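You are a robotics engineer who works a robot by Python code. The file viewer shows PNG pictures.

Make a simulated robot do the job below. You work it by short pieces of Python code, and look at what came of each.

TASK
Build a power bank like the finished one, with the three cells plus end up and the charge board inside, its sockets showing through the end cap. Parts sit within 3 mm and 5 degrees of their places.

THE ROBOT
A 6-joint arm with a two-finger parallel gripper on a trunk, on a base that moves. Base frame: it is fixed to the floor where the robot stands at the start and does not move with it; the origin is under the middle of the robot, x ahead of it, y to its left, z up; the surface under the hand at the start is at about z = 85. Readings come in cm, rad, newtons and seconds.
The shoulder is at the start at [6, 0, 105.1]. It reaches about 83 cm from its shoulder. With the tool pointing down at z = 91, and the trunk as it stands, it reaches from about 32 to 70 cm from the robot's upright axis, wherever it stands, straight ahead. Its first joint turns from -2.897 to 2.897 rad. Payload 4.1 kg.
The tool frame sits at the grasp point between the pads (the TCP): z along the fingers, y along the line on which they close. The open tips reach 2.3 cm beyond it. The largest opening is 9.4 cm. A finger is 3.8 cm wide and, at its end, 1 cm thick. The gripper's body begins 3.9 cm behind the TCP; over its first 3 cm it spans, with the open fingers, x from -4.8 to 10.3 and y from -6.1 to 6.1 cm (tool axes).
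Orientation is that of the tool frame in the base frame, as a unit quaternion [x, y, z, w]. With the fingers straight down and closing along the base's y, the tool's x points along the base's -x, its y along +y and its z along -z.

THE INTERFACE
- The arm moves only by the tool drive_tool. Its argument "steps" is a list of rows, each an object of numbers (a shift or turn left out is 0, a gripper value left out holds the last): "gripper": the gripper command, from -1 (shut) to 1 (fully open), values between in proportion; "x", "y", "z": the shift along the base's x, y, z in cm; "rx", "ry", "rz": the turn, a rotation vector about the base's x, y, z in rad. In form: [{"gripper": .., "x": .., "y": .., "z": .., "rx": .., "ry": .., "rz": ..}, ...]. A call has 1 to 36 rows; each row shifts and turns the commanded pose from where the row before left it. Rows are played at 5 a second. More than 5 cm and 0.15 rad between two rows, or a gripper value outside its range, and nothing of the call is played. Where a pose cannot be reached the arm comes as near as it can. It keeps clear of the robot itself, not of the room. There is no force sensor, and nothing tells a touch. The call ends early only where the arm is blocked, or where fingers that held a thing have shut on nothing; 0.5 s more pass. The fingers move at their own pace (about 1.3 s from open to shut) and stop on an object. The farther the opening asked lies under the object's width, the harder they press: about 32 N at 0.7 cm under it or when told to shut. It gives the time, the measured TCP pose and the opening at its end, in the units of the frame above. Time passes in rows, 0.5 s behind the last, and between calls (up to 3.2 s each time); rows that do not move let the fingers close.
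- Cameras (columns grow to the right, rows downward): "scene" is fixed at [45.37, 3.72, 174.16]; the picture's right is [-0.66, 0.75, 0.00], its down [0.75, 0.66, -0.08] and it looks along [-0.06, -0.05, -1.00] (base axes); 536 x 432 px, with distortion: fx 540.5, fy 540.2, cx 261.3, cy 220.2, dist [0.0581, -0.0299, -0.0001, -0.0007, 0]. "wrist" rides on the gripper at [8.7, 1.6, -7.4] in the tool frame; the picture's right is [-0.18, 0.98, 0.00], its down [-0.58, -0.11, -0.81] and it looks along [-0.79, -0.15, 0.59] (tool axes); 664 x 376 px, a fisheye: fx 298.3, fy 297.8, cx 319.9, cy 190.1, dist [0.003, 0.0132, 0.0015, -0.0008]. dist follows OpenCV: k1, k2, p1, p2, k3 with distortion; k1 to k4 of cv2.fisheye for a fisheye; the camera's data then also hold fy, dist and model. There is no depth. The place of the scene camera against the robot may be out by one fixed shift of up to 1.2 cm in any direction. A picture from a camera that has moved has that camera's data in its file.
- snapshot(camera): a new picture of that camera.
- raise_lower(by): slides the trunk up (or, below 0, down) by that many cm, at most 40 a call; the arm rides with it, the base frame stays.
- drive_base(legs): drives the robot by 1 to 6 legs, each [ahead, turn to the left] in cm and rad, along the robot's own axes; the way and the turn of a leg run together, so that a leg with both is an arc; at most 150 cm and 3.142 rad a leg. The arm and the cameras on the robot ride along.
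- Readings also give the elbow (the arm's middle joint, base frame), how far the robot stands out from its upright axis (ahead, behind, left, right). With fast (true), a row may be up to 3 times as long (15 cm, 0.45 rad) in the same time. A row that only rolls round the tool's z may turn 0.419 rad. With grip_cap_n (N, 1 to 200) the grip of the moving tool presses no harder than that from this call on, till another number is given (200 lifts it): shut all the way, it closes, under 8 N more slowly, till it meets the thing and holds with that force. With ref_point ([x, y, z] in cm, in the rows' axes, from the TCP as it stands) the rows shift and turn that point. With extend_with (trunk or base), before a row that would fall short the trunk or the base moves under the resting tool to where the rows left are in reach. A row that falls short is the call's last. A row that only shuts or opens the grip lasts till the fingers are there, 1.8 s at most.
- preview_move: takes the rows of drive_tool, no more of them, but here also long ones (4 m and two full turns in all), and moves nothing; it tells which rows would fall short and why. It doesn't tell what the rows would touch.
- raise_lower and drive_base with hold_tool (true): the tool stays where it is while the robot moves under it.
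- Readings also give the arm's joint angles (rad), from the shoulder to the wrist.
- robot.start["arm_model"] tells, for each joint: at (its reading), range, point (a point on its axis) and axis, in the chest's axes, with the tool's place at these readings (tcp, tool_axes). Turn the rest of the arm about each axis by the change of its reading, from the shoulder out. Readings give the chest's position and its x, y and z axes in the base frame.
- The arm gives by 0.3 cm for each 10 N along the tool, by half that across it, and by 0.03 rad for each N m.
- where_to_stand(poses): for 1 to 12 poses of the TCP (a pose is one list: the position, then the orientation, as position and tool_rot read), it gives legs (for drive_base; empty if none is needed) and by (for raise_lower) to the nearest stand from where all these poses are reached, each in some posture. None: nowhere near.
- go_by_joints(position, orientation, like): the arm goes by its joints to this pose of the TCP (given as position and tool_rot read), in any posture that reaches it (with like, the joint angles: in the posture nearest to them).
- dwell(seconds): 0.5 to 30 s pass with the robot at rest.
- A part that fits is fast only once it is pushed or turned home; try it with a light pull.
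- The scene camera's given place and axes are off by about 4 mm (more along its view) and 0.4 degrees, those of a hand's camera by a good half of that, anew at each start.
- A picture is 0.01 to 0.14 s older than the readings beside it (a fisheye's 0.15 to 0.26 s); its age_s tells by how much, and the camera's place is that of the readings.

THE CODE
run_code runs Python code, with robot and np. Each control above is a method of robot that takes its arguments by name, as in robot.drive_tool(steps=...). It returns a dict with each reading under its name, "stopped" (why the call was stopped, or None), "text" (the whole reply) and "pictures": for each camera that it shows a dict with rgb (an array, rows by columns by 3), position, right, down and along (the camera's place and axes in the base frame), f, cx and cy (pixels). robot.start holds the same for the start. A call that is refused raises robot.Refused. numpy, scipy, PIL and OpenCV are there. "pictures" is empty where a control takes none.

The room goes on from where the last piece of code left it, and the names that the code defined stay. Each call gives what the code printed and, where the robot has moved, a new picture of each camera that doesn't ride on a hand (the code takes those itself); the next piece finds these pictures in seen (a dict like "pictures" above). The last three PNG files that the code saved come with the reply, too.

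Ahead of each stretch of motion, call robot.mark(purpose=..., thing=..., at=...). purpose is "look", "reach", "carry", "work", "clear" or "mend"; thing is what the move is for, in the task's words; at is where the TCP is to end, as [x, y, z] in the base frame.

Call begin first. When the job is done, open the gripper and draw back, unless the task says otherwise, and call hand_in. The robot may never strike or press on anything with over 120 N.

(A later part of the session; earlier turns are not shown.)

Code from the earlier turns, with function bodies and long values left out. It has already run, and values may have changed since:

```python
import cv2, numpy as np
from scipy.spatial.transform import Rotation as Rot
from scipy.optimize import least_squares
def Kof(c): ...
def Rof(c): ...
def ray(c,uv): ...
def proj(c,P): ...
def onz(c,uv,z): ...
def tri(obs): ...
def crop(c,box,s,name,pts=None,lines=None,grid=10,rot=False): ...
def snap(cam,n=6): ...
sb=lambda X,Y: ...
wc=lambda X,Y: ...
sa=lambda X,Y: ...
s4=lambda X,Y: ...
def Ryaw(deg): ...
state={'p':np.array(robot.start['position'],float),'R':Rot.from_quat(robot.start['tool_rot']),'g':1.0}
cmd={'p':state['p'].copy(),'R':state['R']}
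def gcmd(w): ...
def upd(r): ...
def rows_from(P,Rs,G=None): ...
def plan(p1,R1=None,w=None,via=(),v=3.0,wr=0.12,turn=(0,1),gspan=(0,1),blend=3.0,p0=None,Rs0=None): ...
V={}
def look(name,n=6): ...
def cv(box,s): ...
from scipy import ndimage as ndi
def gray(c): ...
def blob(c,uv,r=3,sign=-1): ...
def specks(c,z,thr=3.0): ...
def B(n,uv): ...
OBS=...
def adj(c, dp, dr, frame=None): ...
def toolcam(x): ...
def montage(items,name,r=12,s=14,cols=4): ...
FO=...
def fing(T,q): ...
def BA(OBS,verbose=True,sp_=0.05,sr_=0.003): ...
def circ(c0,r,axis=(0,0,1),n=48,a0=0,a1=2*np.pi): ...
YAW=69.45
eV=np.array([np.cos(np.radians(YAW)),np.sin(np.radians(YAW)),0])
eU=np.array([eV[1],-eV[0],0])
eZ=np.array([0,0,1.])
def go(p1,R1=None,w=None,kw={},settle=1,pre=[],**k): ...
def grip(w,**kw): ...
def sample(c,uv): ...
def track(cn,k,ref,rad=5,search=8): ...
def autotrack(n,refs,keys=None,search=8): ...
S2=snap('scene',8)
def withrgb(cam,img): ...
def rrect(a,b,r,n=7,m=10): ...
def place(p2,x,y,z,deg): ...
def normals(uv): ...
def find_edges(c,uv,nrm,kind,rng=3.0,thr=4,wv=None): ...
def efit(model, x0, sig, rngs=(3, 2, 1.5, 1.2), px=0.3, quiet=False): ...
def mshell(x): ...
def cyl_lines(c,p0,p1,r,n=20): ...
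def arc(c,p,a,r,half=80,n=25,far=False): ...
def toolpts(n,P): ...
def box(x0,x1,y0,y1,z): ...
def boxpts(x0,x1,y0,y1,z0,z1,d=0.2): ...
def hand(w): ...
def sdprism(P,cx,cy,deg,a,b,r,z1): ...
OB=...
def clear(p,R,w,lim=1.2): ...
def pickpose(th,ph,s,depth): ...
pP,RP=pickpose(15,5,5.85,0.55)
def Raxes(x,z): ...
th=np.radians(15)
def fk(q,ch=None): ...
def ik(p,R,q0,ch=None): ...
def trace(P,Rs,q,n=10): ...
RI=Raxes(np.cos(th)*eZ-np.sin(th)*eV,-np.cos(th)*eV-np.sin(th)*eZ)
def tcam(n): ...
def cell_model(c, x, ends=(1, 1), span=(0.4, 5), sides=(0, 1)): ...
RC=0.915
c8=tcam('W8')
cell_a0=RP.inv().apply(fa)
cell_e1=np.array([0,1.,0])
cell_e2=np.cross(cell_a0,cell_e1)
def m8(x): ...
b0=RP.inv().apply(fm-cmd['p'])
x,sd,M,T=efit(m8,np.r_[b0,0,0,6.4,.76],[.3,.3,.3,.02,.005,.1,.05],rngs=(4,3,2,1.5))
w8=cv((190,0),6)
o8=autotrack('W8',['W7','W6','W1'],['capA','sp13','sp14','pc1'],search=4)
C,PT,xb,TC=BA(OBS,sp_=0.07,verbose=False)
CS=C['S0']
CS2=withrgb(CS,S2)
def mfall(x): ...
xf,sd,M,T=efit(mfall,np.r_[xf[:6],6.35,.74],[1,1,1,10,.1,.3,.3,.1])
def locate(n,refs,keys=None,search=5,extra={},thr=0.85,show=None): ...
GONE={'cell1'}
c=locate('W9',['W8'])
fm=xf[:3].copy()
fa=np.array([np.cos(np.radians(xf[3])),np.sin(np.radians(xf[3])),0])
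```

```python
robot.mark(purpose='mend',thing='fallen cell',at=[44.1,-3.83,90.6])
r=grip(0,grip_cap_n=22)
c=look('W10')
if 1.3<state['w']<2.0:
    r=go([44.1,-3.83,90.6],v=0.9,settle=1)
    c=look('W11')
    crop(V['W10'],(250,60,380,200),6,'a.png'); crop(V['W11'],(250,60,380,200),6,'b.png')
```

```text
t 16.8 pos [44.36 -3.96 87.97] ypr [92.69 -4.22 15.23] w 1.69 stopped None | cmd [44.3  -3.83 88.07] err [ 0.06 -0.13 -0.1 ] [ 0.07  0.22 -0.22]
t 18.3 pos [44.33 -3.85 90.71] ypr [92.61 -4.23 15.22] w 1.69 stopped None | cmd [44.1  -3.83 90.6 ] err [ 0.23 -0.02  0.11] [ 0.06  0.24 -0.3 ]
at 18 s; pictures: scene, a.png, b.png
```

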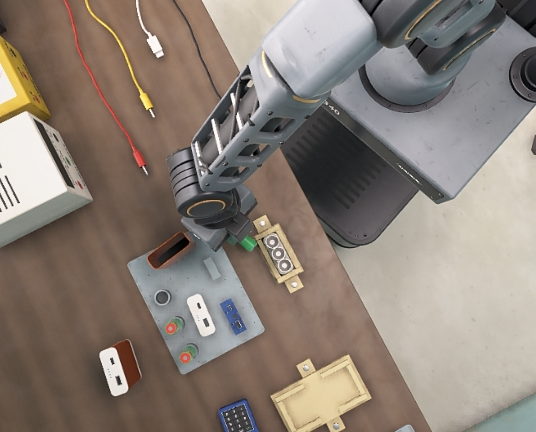

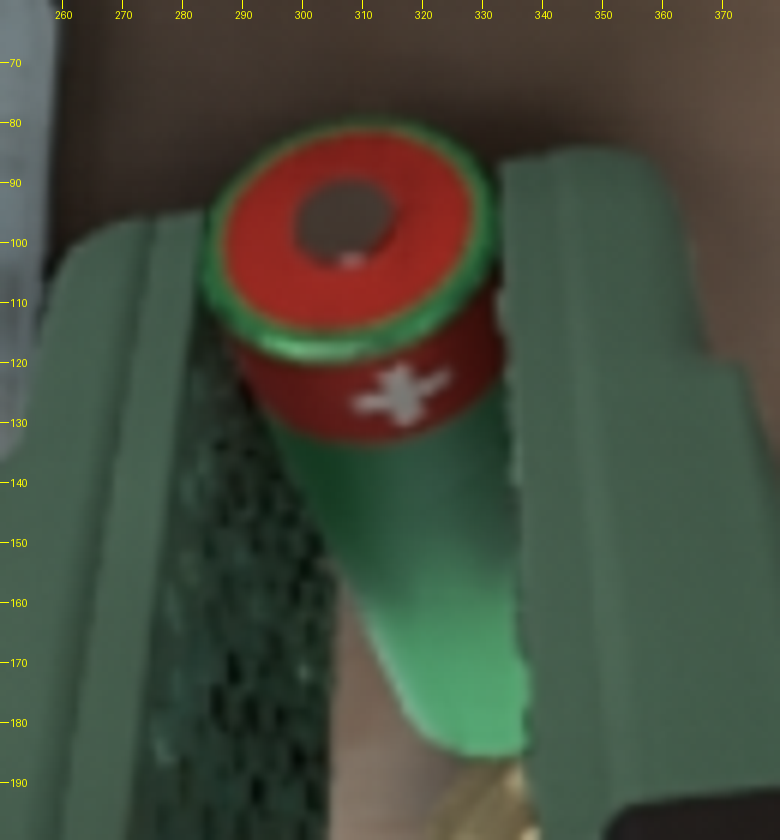

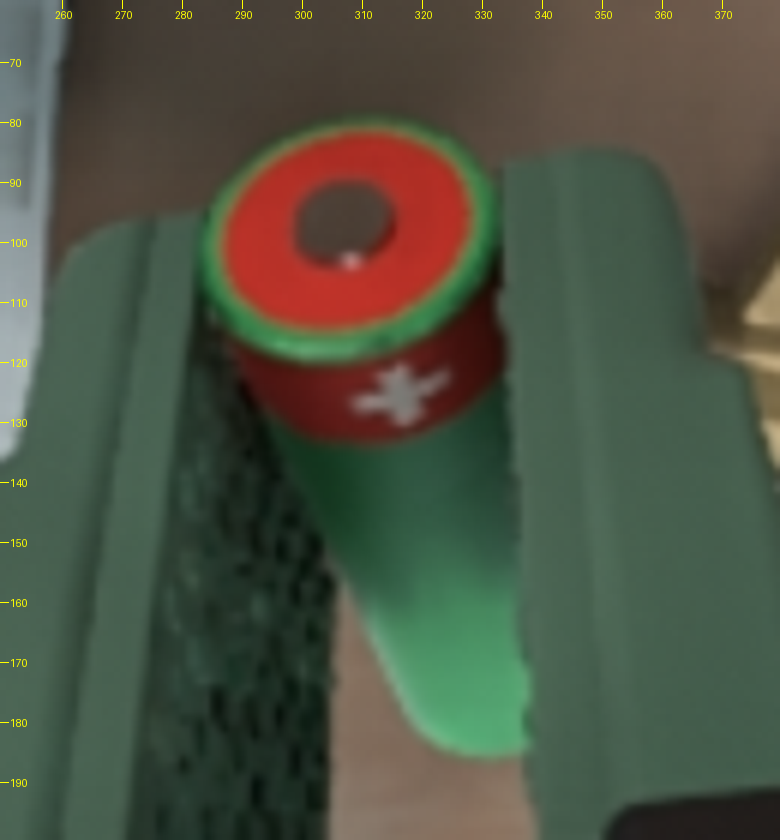

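```python
RC=0.931
cell_a0=np.array([np.cos(th),0,-np.sin(th)]); cell_e1=np.array([0,1.,0]); cell_e2=np.cross(cell_a0,cell_e1)
for n,xm in(('W8',700),('W9',346),('W10',333),('W11',333)):
    c8=tcam(n); mk=lambda uv:uv[:,0]<xm
    def m8(x):
        M,p,a=cell_model(c8,x)
        M+=[dict(c=c8,uv=arc(c8,p,a,RC,70),kind='edge'),dict(c=c8,uv=arc(c8,p+a*5.361,a,RC,60),kind='edge'),dict(c=c8,uv=proj(c8,circ(p+a*6.331,.753,a)),kind='edge')]
        for m in M: m['mask']=mk
        return M
    b0=[-3.04,.16,5.68] if n=='W8' else [-3.9,-.1,3.3] if n=='W9' else [-3.9,0,3.15]
    x,sd,M,T=efit(m8,np.r_[b0,0,0],[.3,.3,.3,.05,.05],rngs=(4,3,2,1.5)); print(n,x[:3].round(3).tolist(),np.degrees(x[3:]),sd)
xh=x.copy(); crop(c8,(260,60,380,200),7,'a.png',lines=[m['uv'] for m in M])
```

```text
n/med [(20, 0.21), (20, 0.14), (25, 0.13), (24, 0.1), (44, 0.08)]
W8 [-3.18, 0.135, 5.834] [ 0.16 -0.21] [0.01 0.   0.01 0.   0.  ]
n/med [(19, 0.15), (16, 0.15), (25, 0.2), (23, 0.11), (47, 0.1)]
W9 [-3.893, -0.173, 3.366] [ 0.28 -0.29] [0.01 0.   0.01 0.   0.  ]
n/med [(0, None), (17, 0.21), (10, 0.09), (18, 0.08), (46, 0.06)]
W10 [-4.068, 0.001, 3.22] [ 0.11 -0.17] [0.01 0.01 0.01 0.   0.  ]
n/med [(0, None), (19, 0.32), (10, 0.1), (18, 0.1), (47, 0.06)]
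W11 [-4.076, -0.001, 3.218] [ 0.07 -0.07] [0.01 0.01 0.02 0.   0.  ]
at 18 s; pictures: a.png
```

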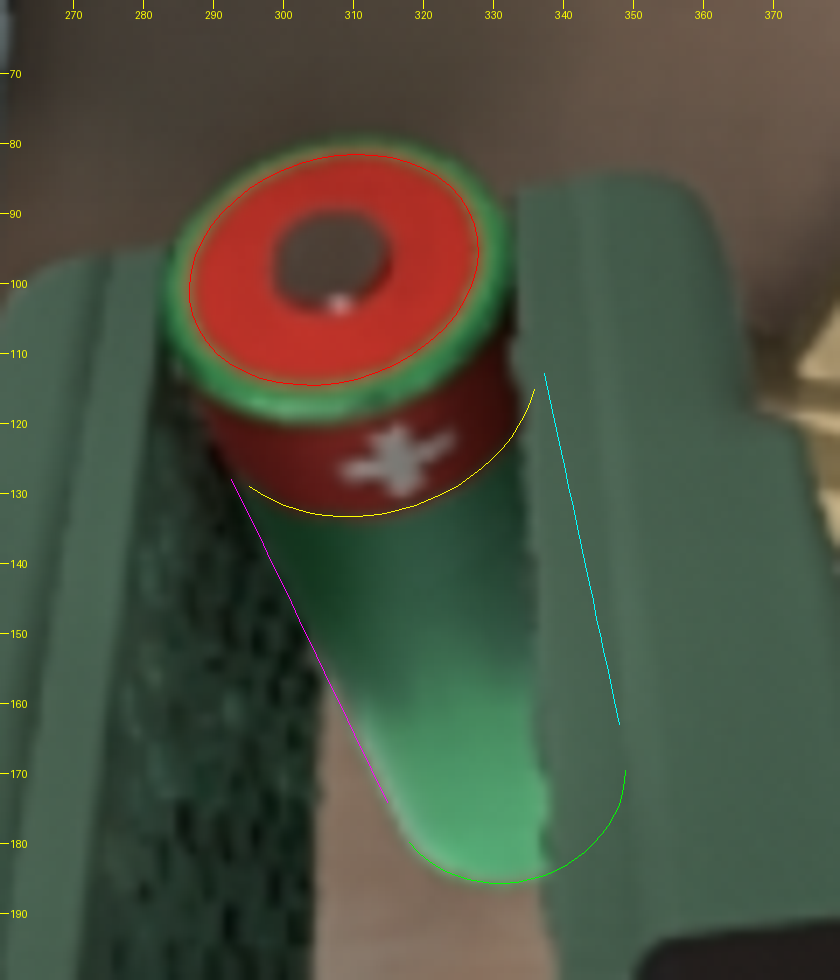

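```python
bt=np.array([-4.07,0,3.22]); RI2=Rot.from_euler('z',75-YAW,degrees=True)*RI
def cellpts(b,a): return np.vstack([circ(b+a*s,0.92,a,24) for s in np.linspace(0,6.5,20)])
def pathcheck(rows,w,held=None,skip=()):
    p=cmd['p'].copy(); R=cmd['R']; H=hand(w); worst={}
    if held is not None: H['held']=held
    for i,row in enumerate(rows):
        d=np.array([row.get(k,0) for k in 'xyz']); rv=np.array([row.get(k,0) for k in('rx','ry','rz')])
        for f in(.5,1):
            pp=p+d*f; RR=Rot.from_rotvec(rv*f)*R
            for hn,X in H.items():
                P=RR.apply(X)+pp
                for k,o in list(OB.items())+[('table',None)]:
                    if k in skip: continue
                    dd=P[:,2].min()-85.1 if o is None else sdprism(P,*o).min()
                    if dd<worst.get(hn+'/'+k,(1.5,))[0]: worst[hn+'/'+k]=(round(float(dd),2),i)
        p=p+d; R=Rot.from_rotvec(rv)*R
    return worst
OB['phonenest']=(54.8,24.3,YAW,4.1,7.4,0,86.9)
pH=np.r_[PT['well3'][:2],89.2]+0.25*eV-RI2.apply(bt)
args=dict(v=1.9,wr=0.11,turn=(0.1,0.8),via=[[43.9,-3.8,101],pH+eV*1.5+[0,0,7.0]],blend=5)
rows,_=plan(pH,RI2,**args); print(len(rows),pathcheck(rows,1.7,cellpts(bt,cell_a0)))
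pv=robot.preview_move(steps=rows); print(pv['text'])
```

```text
23 {'body/shell': (1.35, 0), 'held/nest': (1.01, 0), 'held/wells': (0.85, 22), 'held/post2': (0.38, 22), 'fing/post2': (0.91, 22)}
every row is in reach
at 18 s; pictures: scene
```

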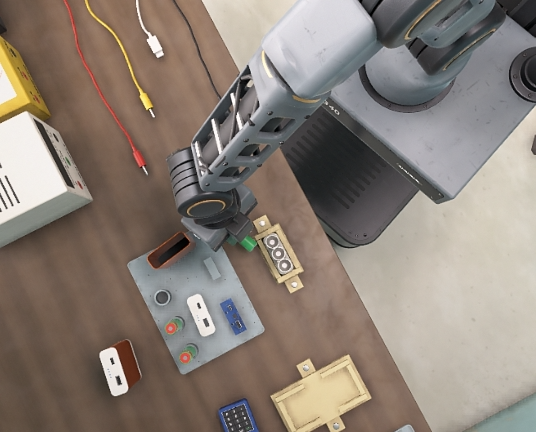

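```python
pH=np.r_[PT['well3'][:2],89.1]+0.4*eV-0.15*eU-RI2.apply(bt)
args=dict(v=1.9,wr=0.11,turn=(0.1,0.8),via=[[43.9,-3.8,101],pH+eV*1.4+[0,0,7.0]],blend=5)
pI=np.r_[PT['well3'][:2],86.35]-RI2.apply(bt)
robot.mark(purpose='carry',thing='first cell',at=[float(x) for x in pI])
r=go(pH,RI2,settle=2,**args); print(r['joint angles'])
c=look('W12'); S3=snap('scene',8)
crop(c,(0,0,664,376),2,'a.png',grid=50); crop(c,(260,60,400,230),6,'b.png'); crop(S3,(240,205,330,310),10,'c.png')
```

```text
t 23.5 pos [43.72  8.71 93.83] ypr [ 86.15  14.56 -74.56] w 1.69 stopped None | cmd [43.77  8.87 93.86] err [-0.05 -0.16 -0.03] [-0.03  0.13 -0.05]
[-0.539, 0.852, 0.0, 1.635, -0.757, 1.792, -0.45]
at 24 s; pictures: scene, a.png, b.png, c.png
```

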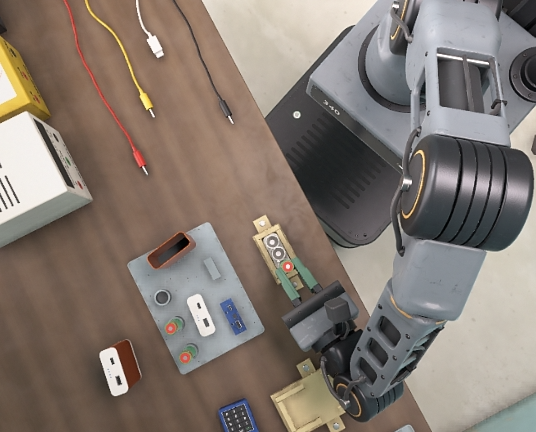

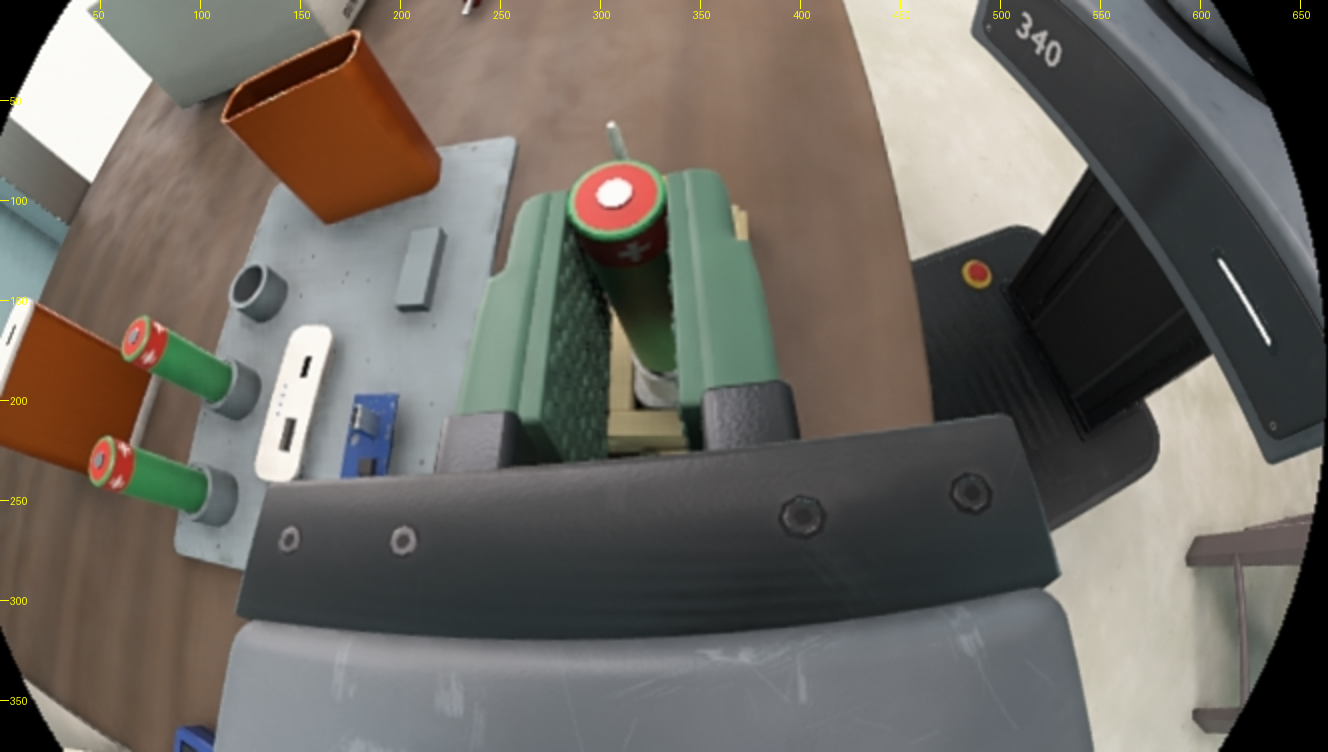

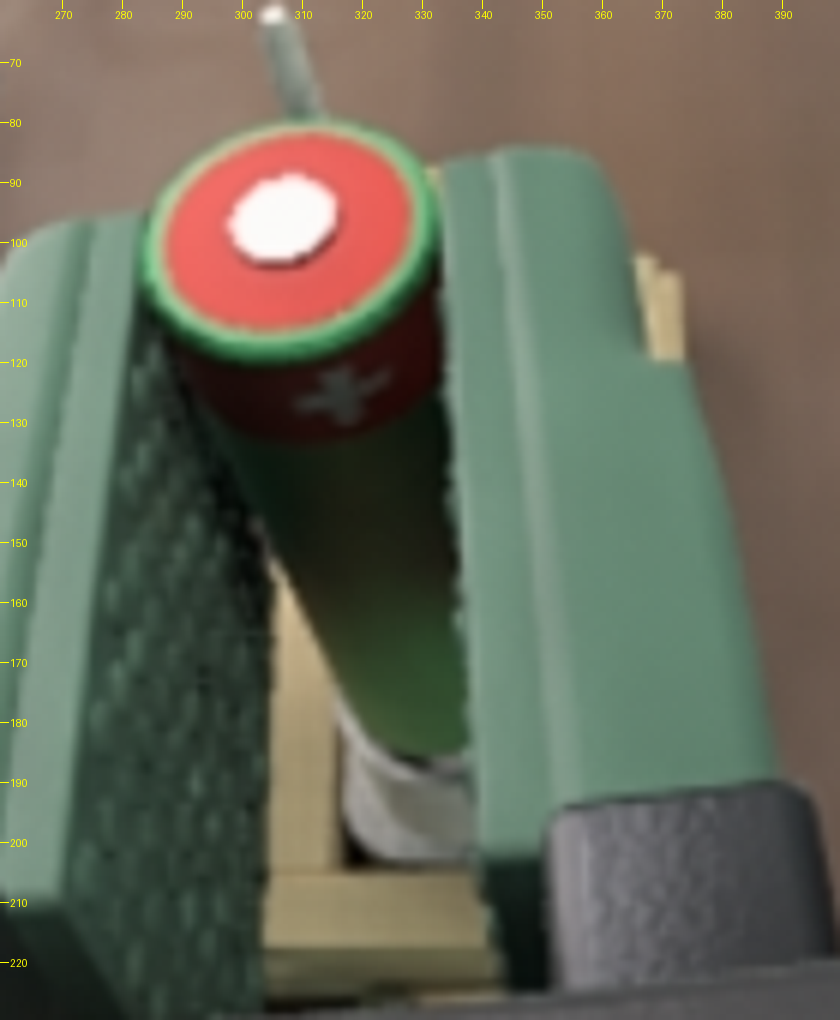

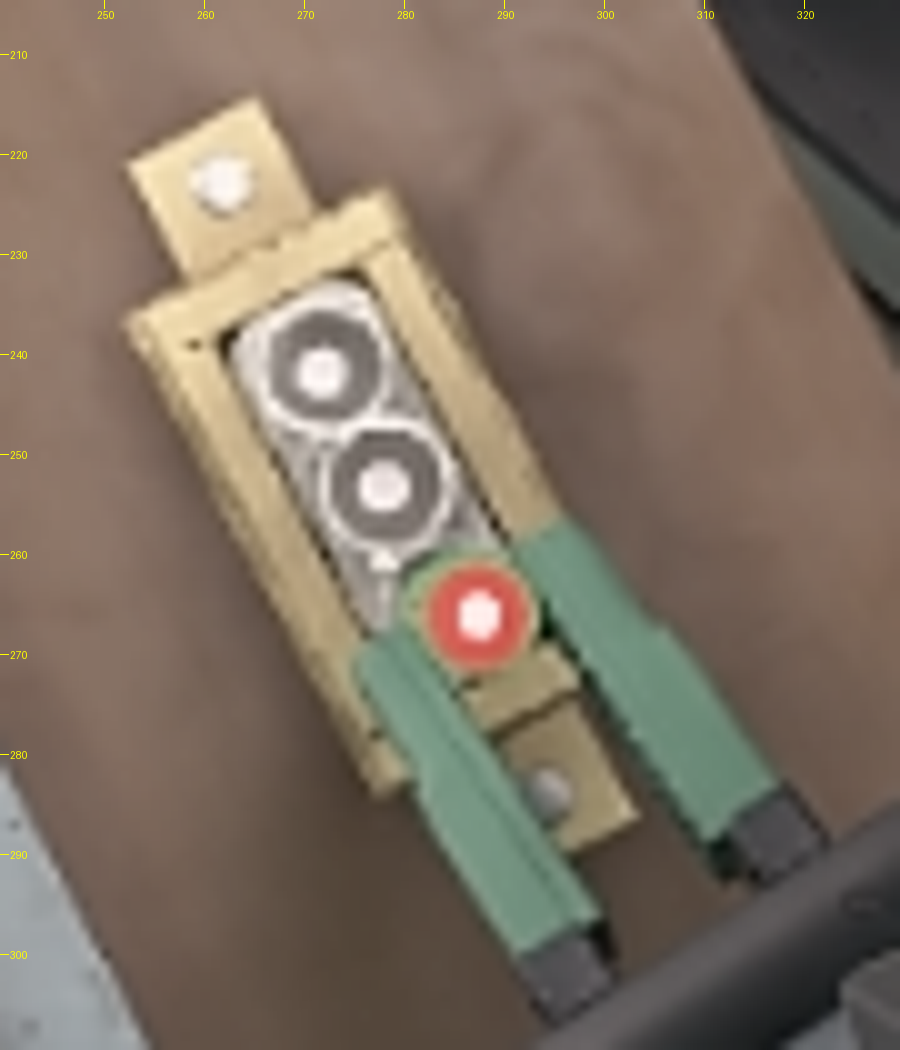

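```python
def speck_obs(n,cn=None,search=4,amin=7):
    cn=cn or adj(V[n],xb[6:9],xb[9:12]); g=gray(cn); d=ndi.gaussian_filter(g,2.2)-ndi.gaussian_filter(g,0.8); o={}
    for k in PT:
        if not k.startswith('sp'): continue
        uv=proj(cn,PT[k])[0]; x,y=int(round(uv[0])),int(round(uv[1]))
        if not(8<x<655 and 8<y<367): continue
        p=d[y-search:y+search+1,x-search:x+search+1]; j=np.unravel_index(p.argmax(),p.shape); q=(x-search+j[1],y-search+j[0])
        col=cn['rgb'][q[1]-3:q[1]+4,q[0]-3:q[0]+4]
        if (col[...,2]-col[...,0]).min()<0 or (col[...,1]-col[...,2]).max()>8: continue
        b=blob(cn,q)
        if b and b[1]>amin and b[3]<b[1]/7 and np.abs(b[0]-q).max()<1.2: o[k]=tuple(b[0])
    return o
w12=cv((260,60),6)
ex=speck_obs('W12'); ex['post1']=w12(272,13)
c=locate('W12',['W6','W2','W1'],['capA','capC','cell2','cell3'],extra=ex,thr=.8)
for k,uv in c['good'].items(): OBS[k]['W12']=uv
C,PT,xb,TC=BA(OBS,sp_=0.09,verbose=False); CS=C['S0']; c=C['W12']
def near_lines(c,uv,segs,d):
    ok=np.ones(len(uv),bool)
    for a,b,r in segs:
        P=np.linspace(a,b,60); q=proj(c,P); rr=r*c['f']/np.linalg.norm(P-c['position'],axis=1)+d
        ok&=(np.linalg.norm(uv[:,None]-q[None],axis=2)>rr).all(1)
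    return ok
posts=[(PT[k]-[0,0,5.7],PT[k],0.15) for k in('post1','post2')]
def wellc(x,i): return np.array([x[0]+i*x[4]*np.cos(np.radians(x[3])),x[1]+i*x[4]*np.sin(np.radians(x[3])),x[2]])
def mw(x):
    M=[]
    for n in('S0','W1','W2','W3','W6'):
        cc=C[n]
        for i in(-1,0,1):
            P=circ(wellc(x,i),x[5],n=40); along=(P-wellc(x,i))@eV; m0=~(((along>.85)&(i<1))|((along<-.85)&(i>-1)))
            M.append(dict(c=cc,uv=proj(cc,P),kind='ridge',thr=8,mask=lambda uv,cc=cc,m0=m0:m0&near_lines(cc,uv,posts,1.5)))
    return M
xw,sd,M,T=efit(mw,np.r_[PT['well2'],69.4,2.08,1.0],[.3,.3,.3,3,.1,.1],rngs=(2,1.5,1.2)); print(xw.round(3).tolist(),sd)
c8=tcam('W11'); xm=333; xh,sd,M,T=efit(m8,xh,[.3,.3,.3,.05,.05],quiet=True); ah=cell_a0+xh[3]*cell_e1+xh[4]*cell_e2
bw=c['vR'].apply(xh[:3])+c['vp']; aw=c['vR'].apply(ah); W3c=wellc(xw,1)
uvz=lambda d:np.round([d@eU,d@eV,d[2]],3).tolist()
print('bottom-well',uvz(bw-W3c),'top-well',uvz(bw+aw*6.33-W3c),'axis',uvz(aw))
CS3=withrgb(CS,S3); zt=(bw+aw*6.33)[2]
xt,sd,M,T=efit(lambda x:[dict(c=CS3,uv=proj(CS3,circ([x[0],x[1],zt],x[2])),kind='edge'),dict(c=CS3,uv=proj(CS3,circ([x[0],x[1],zt+.1],x[3],n=24)),kind='edge')],np.r_[(bw+aw*6.33)[:2],.75,.3],[.5,.5,.05,.05],rngs=(2,1.5,1,1))
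print('scene top-well',uvz(np.r_[xt[:2],zt]-W3c),xt[2:])
crop(c,(295,145,355,215),14,'a.png',lines=[proj(c,circ(W3c,xw[5])),proj(c,circ(bw,RC,aw))])
```

```text
{'capA': 1.15, 'capC': 0.19, 'sp2': 0.36, 'sp3': 0.04, 'sp4': 0.27, 'sp5': 0.15, 'sp10': 7.29, 'sp11': 0.5, 'sp12': 0.15, 'post1': 0.18}
W12 tool [43.81  8.68 93.89] seen - cmd [ 0.04 -0.19  0.03] [-0.13  0.15 -0.06]
cost 114.419399471936 272
scene [-0.26 -0.07  0.92] [ 0.06  0.07 -0.13] mount [0.   0.06 0.53] [-0.24  0.18  0.28] sd [0.02 0.04 0.05] [0.08 0.09 0.08] fing [ 0.11 -0.06 -0.  ]
W0 tool seen - cmd [ 0.04 -0.02  0.07] [-0.07 -0.01 -0.03]  - read [ 0.04 -0.02  0.07]
W1 tool seen - cmd [-0.18 -0.17  0.34] [-0.04  0.2  -0.78]  - read [-0.15 -0.13  0.18]
W12 tool seen - cmd [ 0.07 -0.13  0.03] [-0.09  0.21 -0.08]  - read [0.12 0.03 0.06]
W2 tool seen - cmd [ 0.1  -0.08  0.03] [ 0.08  0.03 -0.19]  - read [-0.05 -0.12 -0.07]
W3 tool seen - cmd [0.15 0.03 0.04] [-0.09  0.19  0.06]  - read [ 0.08 -0.02 -0.01]
W6 tool seen - cmd [ 0.15 -0.05  0.08] [-0.03 -0.06  0.01]  - read [ 0.15 -0.05  0.08]
W7 tool seen - cmd [ 0.07  0.05 -0.04] [-0.15 -0.01  0.26]  - read [ 0.12  0.   -0.13]
W8 tool seen - cmd [0.27 0.01 0.09] [ 0.07  0.14 -0.09]  - read [0.15 0.09 0.12]
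n/med [(31, 0.12), (22, 0.09), (31, 0.09), (0, None), (15, 0.09), (19, 0.08), (32, 0.06), (20, 0.04), (28, 0.06), (33, 0.06), (20, 0.08), (28, 0.09), (0, None), (13, 0.15), (23, 0.08)]
[42.509, 4.558, 88.283, 69.24, 2.099, 1.007] [0.   0.   0.   0.09 0.   0.  ]
bottom-well [-0.046, 0.21, 0.827] top-well [-0.034, 0.232, 7.157] axis [0.002, 0.003, 1.0]
n/med [(46, 0.4), (24, 0.12)]
scene top-well [-0.038, 0.194, 7.157] [0.78 0.31]
at 24 s; pictures: a.png
```

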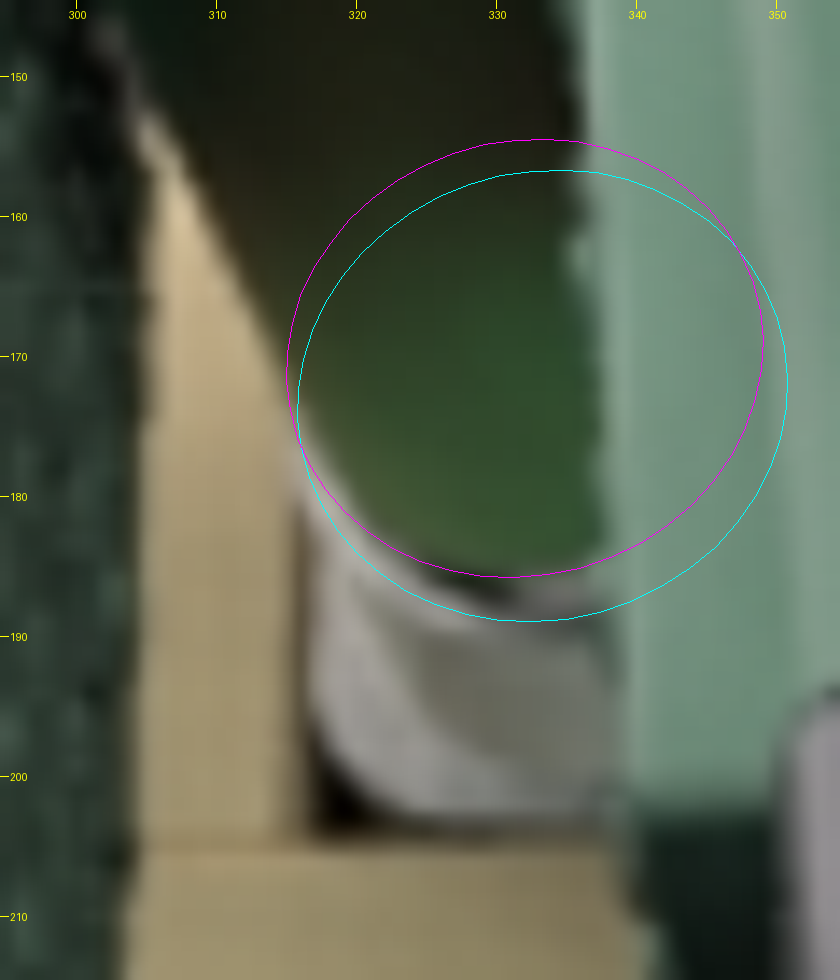

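```python
robot.mark(purpose='carry',thing='first cell',at=[float(x) for x in cmd['p']+0.04*eU-0.2*eV-2.8*eZ])
r=go(cmd['p']+0.04*eU-0.2*eV-0.68*eZ,v=0.4,settle=1)
def chk(n):
    global xm,c8,xh2
    look(n); S=withrgb(CS,snap('scene',6))
    c=locate(n,['W12'],['capA','capC','post1'],extra=speck_obs(n),thr=.8)
    bw=c['vR'].apply(xh[:3])+c['vp']; aw=c['vR'].apply(ah)
    print('bottom-well',uvz(bw-W3c),'top-well',uvz(bw+aw*6.33-W3c),'axis',uvz(aw)); zt=(bw+aw*6.33)[2]
    xt,sd,M,T=efit(lambda x:[dict(c=S,uv=proj(S,circ([x[0],x[1],zt],x[2])),kind='edge'),dict(c=S,uv=proj(S,circ([x[0],x[1],zt+.1],x[3],n=24)),kind='edge')],np.r_[(bw+aw*6.33)[:2],.75,.3],[.5,.5,.05,.05],rngs=(2,1.5,1,1),quiet=True)
    print('scene top-well',uvz(np.r_[xt[:2],zt]-W3c))
    crop(c,(270,65,370,225),7,'a.png',lines=[proj(c,circ(W3c,xw[5])),proj(c,circ(bw,RC,aw)),proj(c,circ(bw+aw*6.331,.753,aw))])
    crop(S,(250,215,320,300),12,'b.png',lines=[proj(S,circ(wellc(xw,i),xw[5])) for i in(-1,0)])
    return S
S4=chk('W13')
```

```text
t 24.2 pos [43.76  8.68 93.2 ] ypr [ 86.25  14.69 -74.56] w 1.69 stopped None | cmd [43.74  8.67 93.18] err [0.02 0.01 0.02] [-0.01  0.26 -0.15]
{'capC': 0.11, 'post1': 0.04, 'sp2': 0.22, 'sp3': 0.16, 'sp4': 0.12, 'sp7': 0.14, 'sp11': 0.13, 'sp12': 0.08}
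W13 tool [43.81  8.55 93.44] seen - cmd [ 0.08 -0.12  0.26] [-0.11  0.06  0.07]
bottom-well [0.016, 0.024, 0.376] top-well [0.01, 0.043, 6.706] axis [-0.001, 0.003, 1.0]
scene top-well [0.008, 0.04, 6.706]
at 24 s; pictures: scene, a.png, b.png
```

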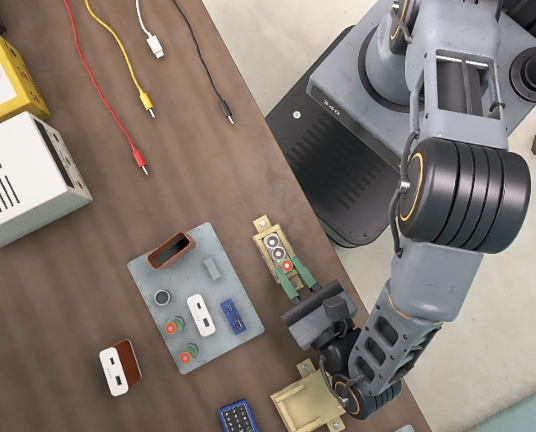

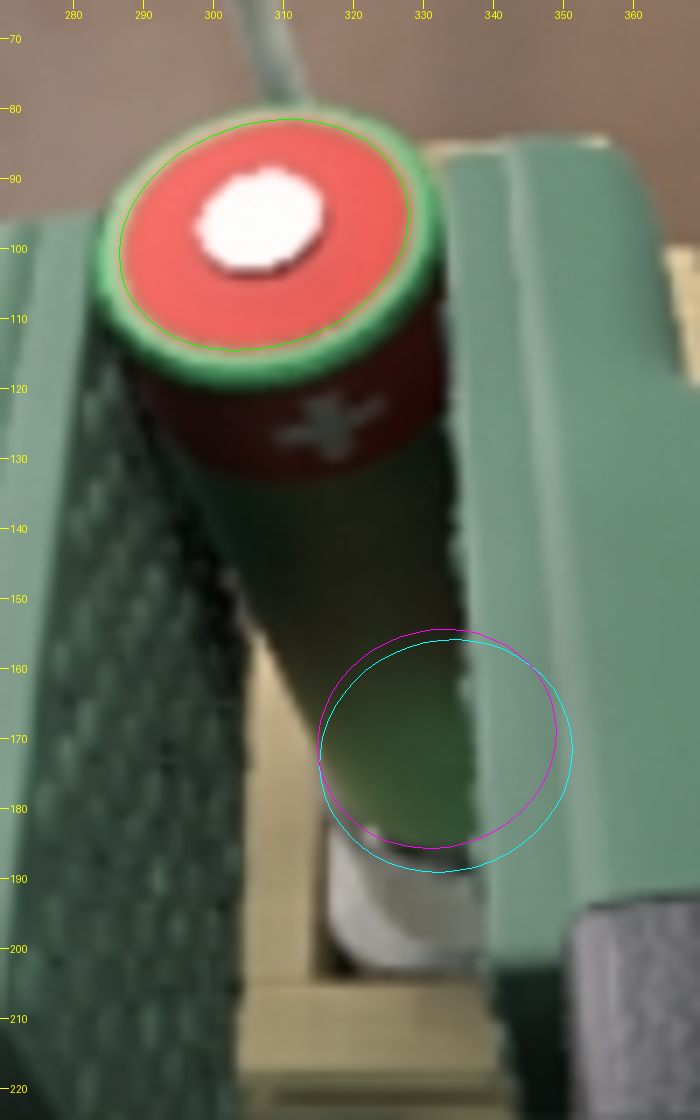

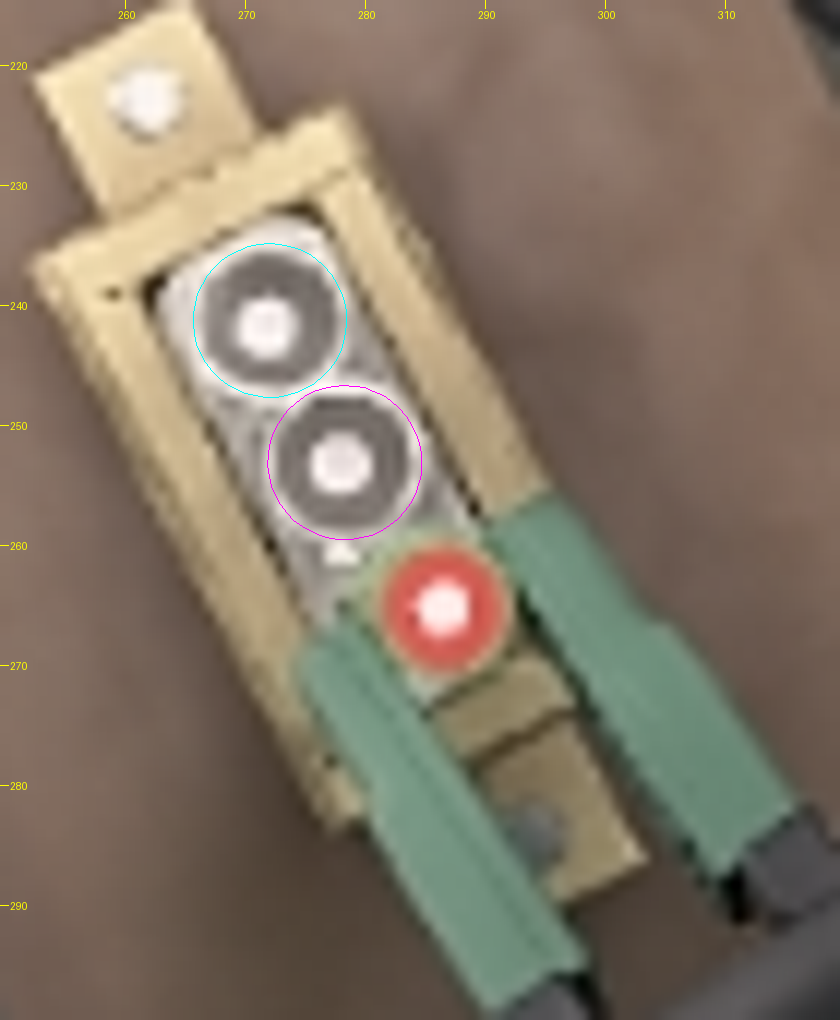

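```python
r=go(cmd['p']-0.01*eU-0.03*eV-1.3*eZ,v=0.45,settle=1)
S4=chk('W14')
```

```text
t 25.5 pos [43.76  8.7  91.92] ypr [ 86.25  14.69 -74.56] w 1.69 stopped None | cmd [43.72  8.65 91.88] err [0.04 0.05 0.04] [-0.01  0.26 -0.15]
{'capC': 0.24, 'post1': 0.15, 'sp2': 0.27, 'sp3': 0.15, 'sp4': 0.12, 'sp5': 0.1, 'sp6': 0.05, 'sp7': 0.28, 'sp11': 0.18, 'sp12': 0.17}
W14 tool [43.82  8.52 92.03] seen - cmd [ 0.1  -0.12  0.14] [-0.16  0.17 -0.  ]
bottom-well [0.021, -0.006, -1.035] top-well [0.024, 0.022, 5.295] axis [0.001, 0.004, 1.0]
scene top-well [0.053, 0.03, 5.295]
at 26 s; pictures: scene, a.png, b.png
```

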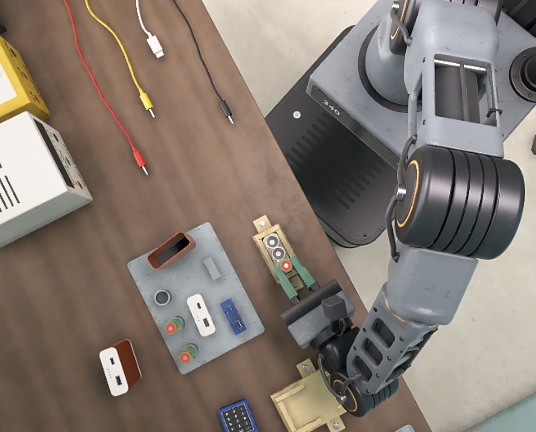

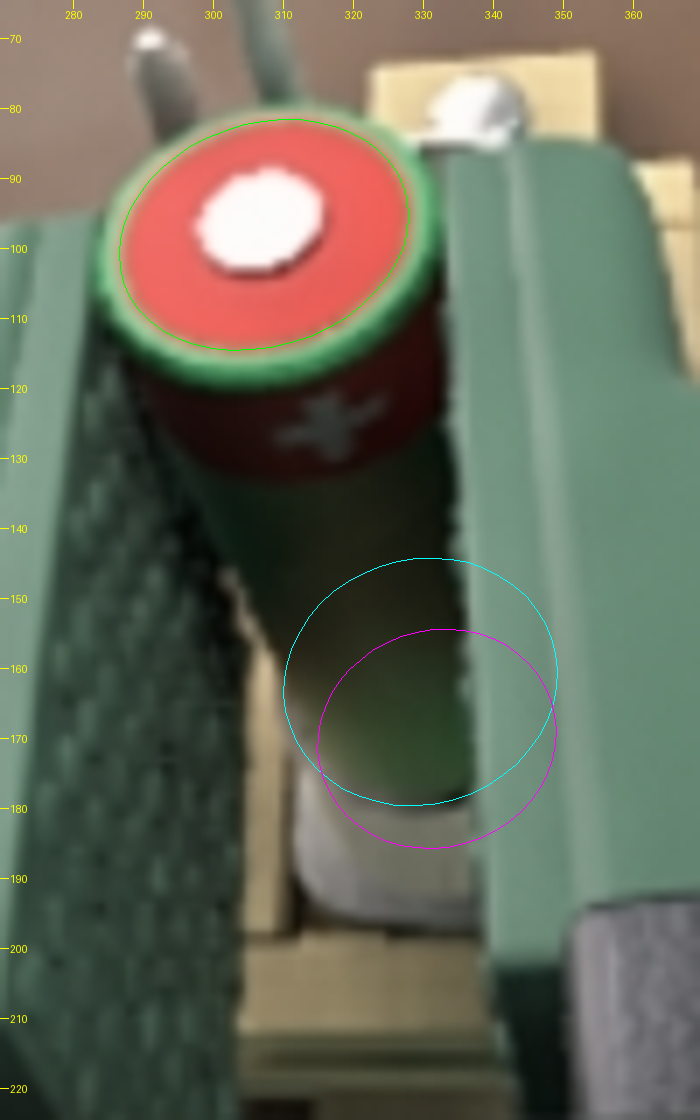

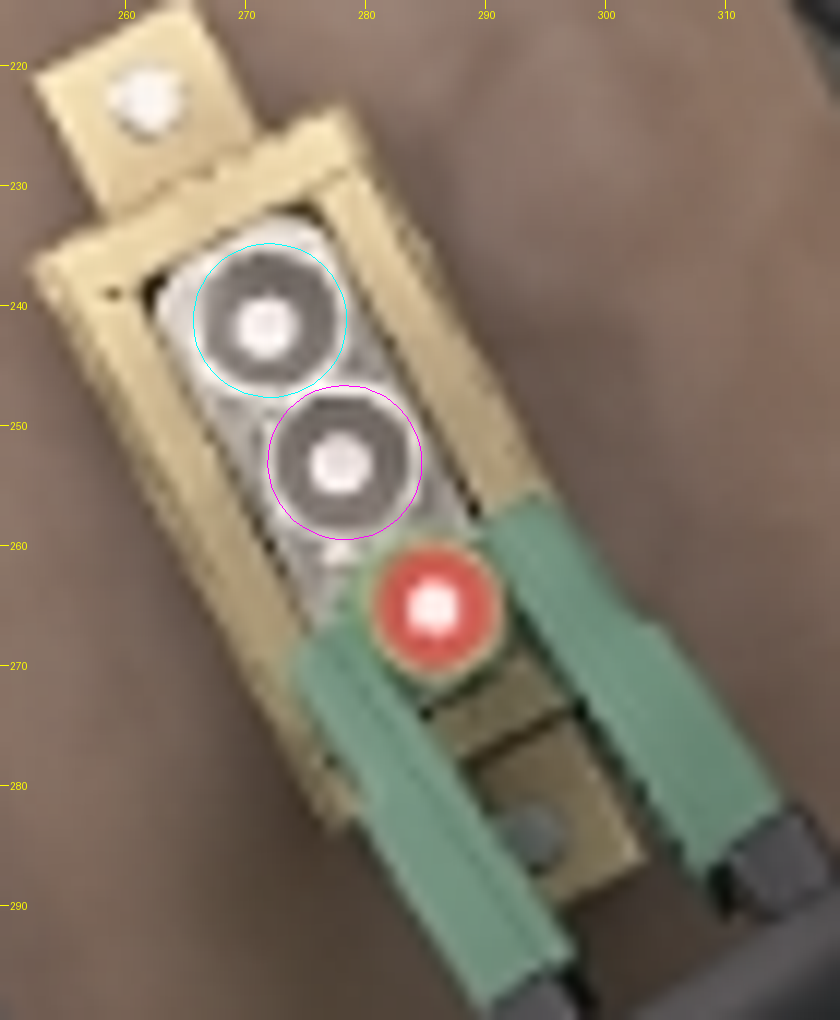

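```python
robot.mark(purpose='work',thing='first cell',at=[float(x) for x in cmd['p']-1.15*eZ])
r=go(cmd['p']-0.02*eU-1.15*eZ,v=0.4,settle=1)
S4=chk('W15')
```

```text
t 26.9 pos [43.78  8.67 91.13] ypr [ 86.06  14.63 -75.29] w 1.73 stopped None | cmd [43.7   8.66 90.73] err [0.08 0.01 0.4 ] [-0.79  0.07 -0.14]
{'capC': 0.37, 'post1': 0.54, 'sp2': 0.51, 'sp3': 0.3, 'sp4': 0.12, 'sp5': 0.13, 'sp6': 0.3, 'sp7': 0.1, 'sp11': 0.46, 'sp12': 0.59}
W15 tool [43.76  8.54 91.2 ] seen - cmd [ 0.06 -0.11  0.46] [-0.68 -0.05  0.08]
bottom-well [-0.003, -0.043, -1.848] top-well [-0.042, 0.03, 4.481] axis [-0.006, 0.012, 1.0]
scene top-well [0.019, 0.037, 4.481]
at 28 s; pictures: scene, a.png, b.png
```

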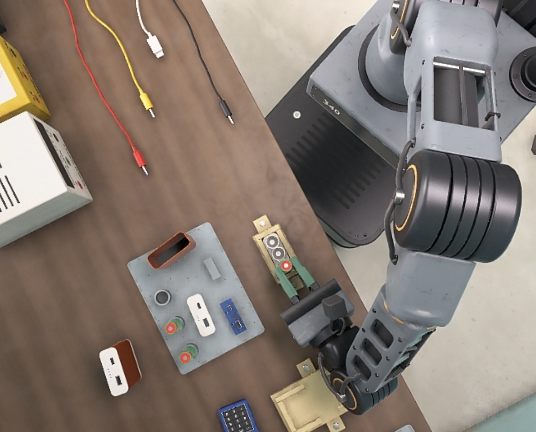

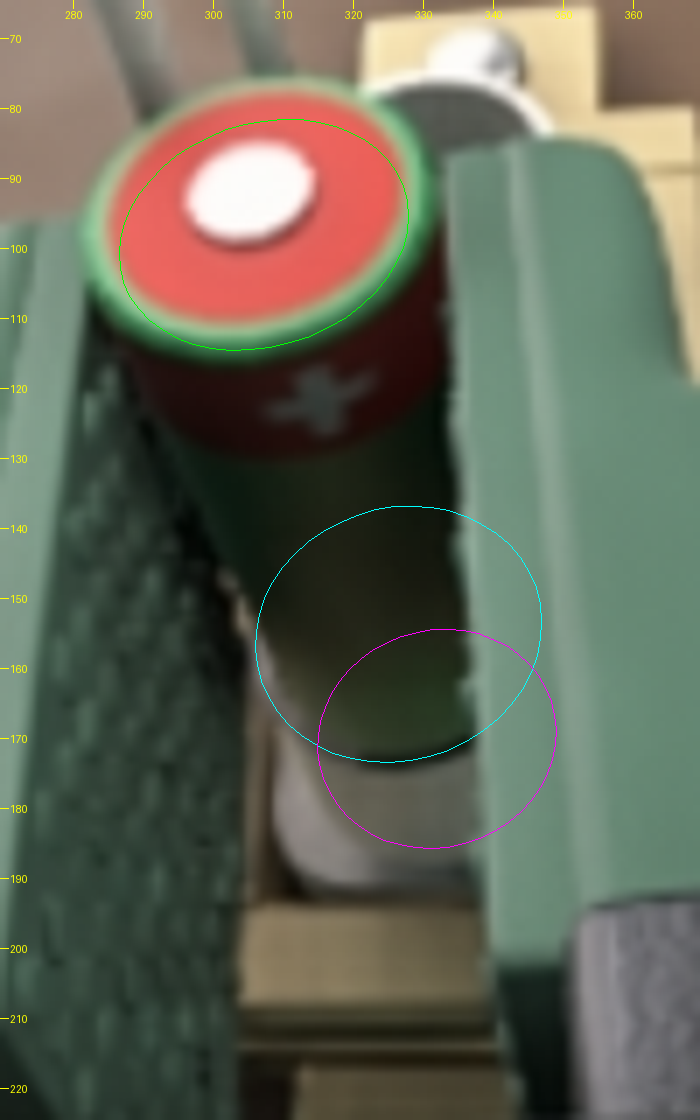

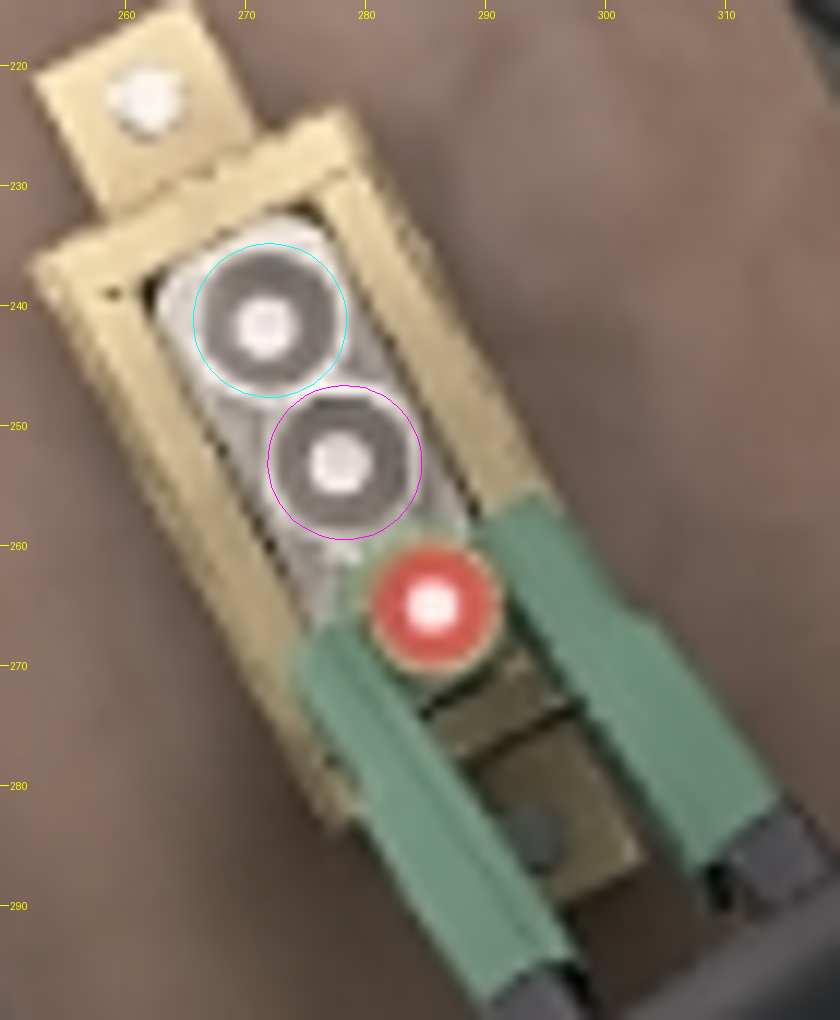

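```python
c=C['W6']
L=[proj(c,circ(W3c-[0,0,d],0.95)) for d in(1.6,1.8,2.0)]; L2=[proj(c,circ(W3c-[0,0,d],0.4)) for d in(1.6,1.8,2.0)]
crop(c,(380,5,425,50),22,'a.png',lines=L+[L[0][:2],L[0][:2]]+L2)
look('W16'); c=locate('W16',['W12'],['capA','capC','post1'],extra=speck_obs('W16'),thr=.8)
xt,sd,M,T=efit(lambda x:[dict(c=c,uv=proj(c,circ(x,.753)),kind='edge',wv=None),dict(c=S4,uv=proj(S4,circ(x+[0,0,.1],.31,n=24)),kind='edge')],W3c+[0,0,4.7],[.3,.3,.3],rngs=(3,2,1.5,1))
print('top - well',uvz(xt-W3c),xt)
crop(c,(270,45,370,225),6,'b.png',lines=[M[0]['uv']])
# finished bank height
w7f=cv((0,0),2)
def mfin(x):
    A=place(rrect(x[4],x[5],x[6]),x[0],x[1],x[2],x[3]); return [dict(c=C[n],uv=proj(C[n],A),kind=-1,thr=8) for n in('S0','W0','W6')]
p=tri([(C['S0'],np.array(s4(128,685))),(C['W0'],np.array(wc(464,965))),(C['W6'],np.array([72.5,147]))]); p2=tri([(C['S0'],np.array(s4(153,762))),(C['W0'],np.array(wc(552,989))),(C['W6'],np.array([88.7,167.7]))]); print(p,p2)
```

```text
{'capC': 0.17, 'post1': 0.38, 'sp2': 0.27, 'sp3': 0.2, 'sp4': 0.07, 'sp5': 0.18, 'sp6': 0.15, 'sp7': 0.48, 'sp11': 0.15, 'sp12': 0.69}
W16 tool [43.75  8.58 91.14] seen - cmd [ 0.05 -0.08  0.4 ] [-0.56  0.03  0.1 ]
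n/med [(48, 0.14), (24, 0.46)]
top - well [-0.046, 0.003, 4.666] [43.21  6.54 92.95]
(array([70.08, -3.24, 93.86]), [array([-0.1,  0. ]), array([ 0.1, -0.2]), array([-0.1,  0.1])]) (array([71.43, -0.72, 93.93]), [array([0., 0.]), array([-0.2, -0.2]), array([0. , 0.4])])
at 31 s; pictures: a.png, b.png
```

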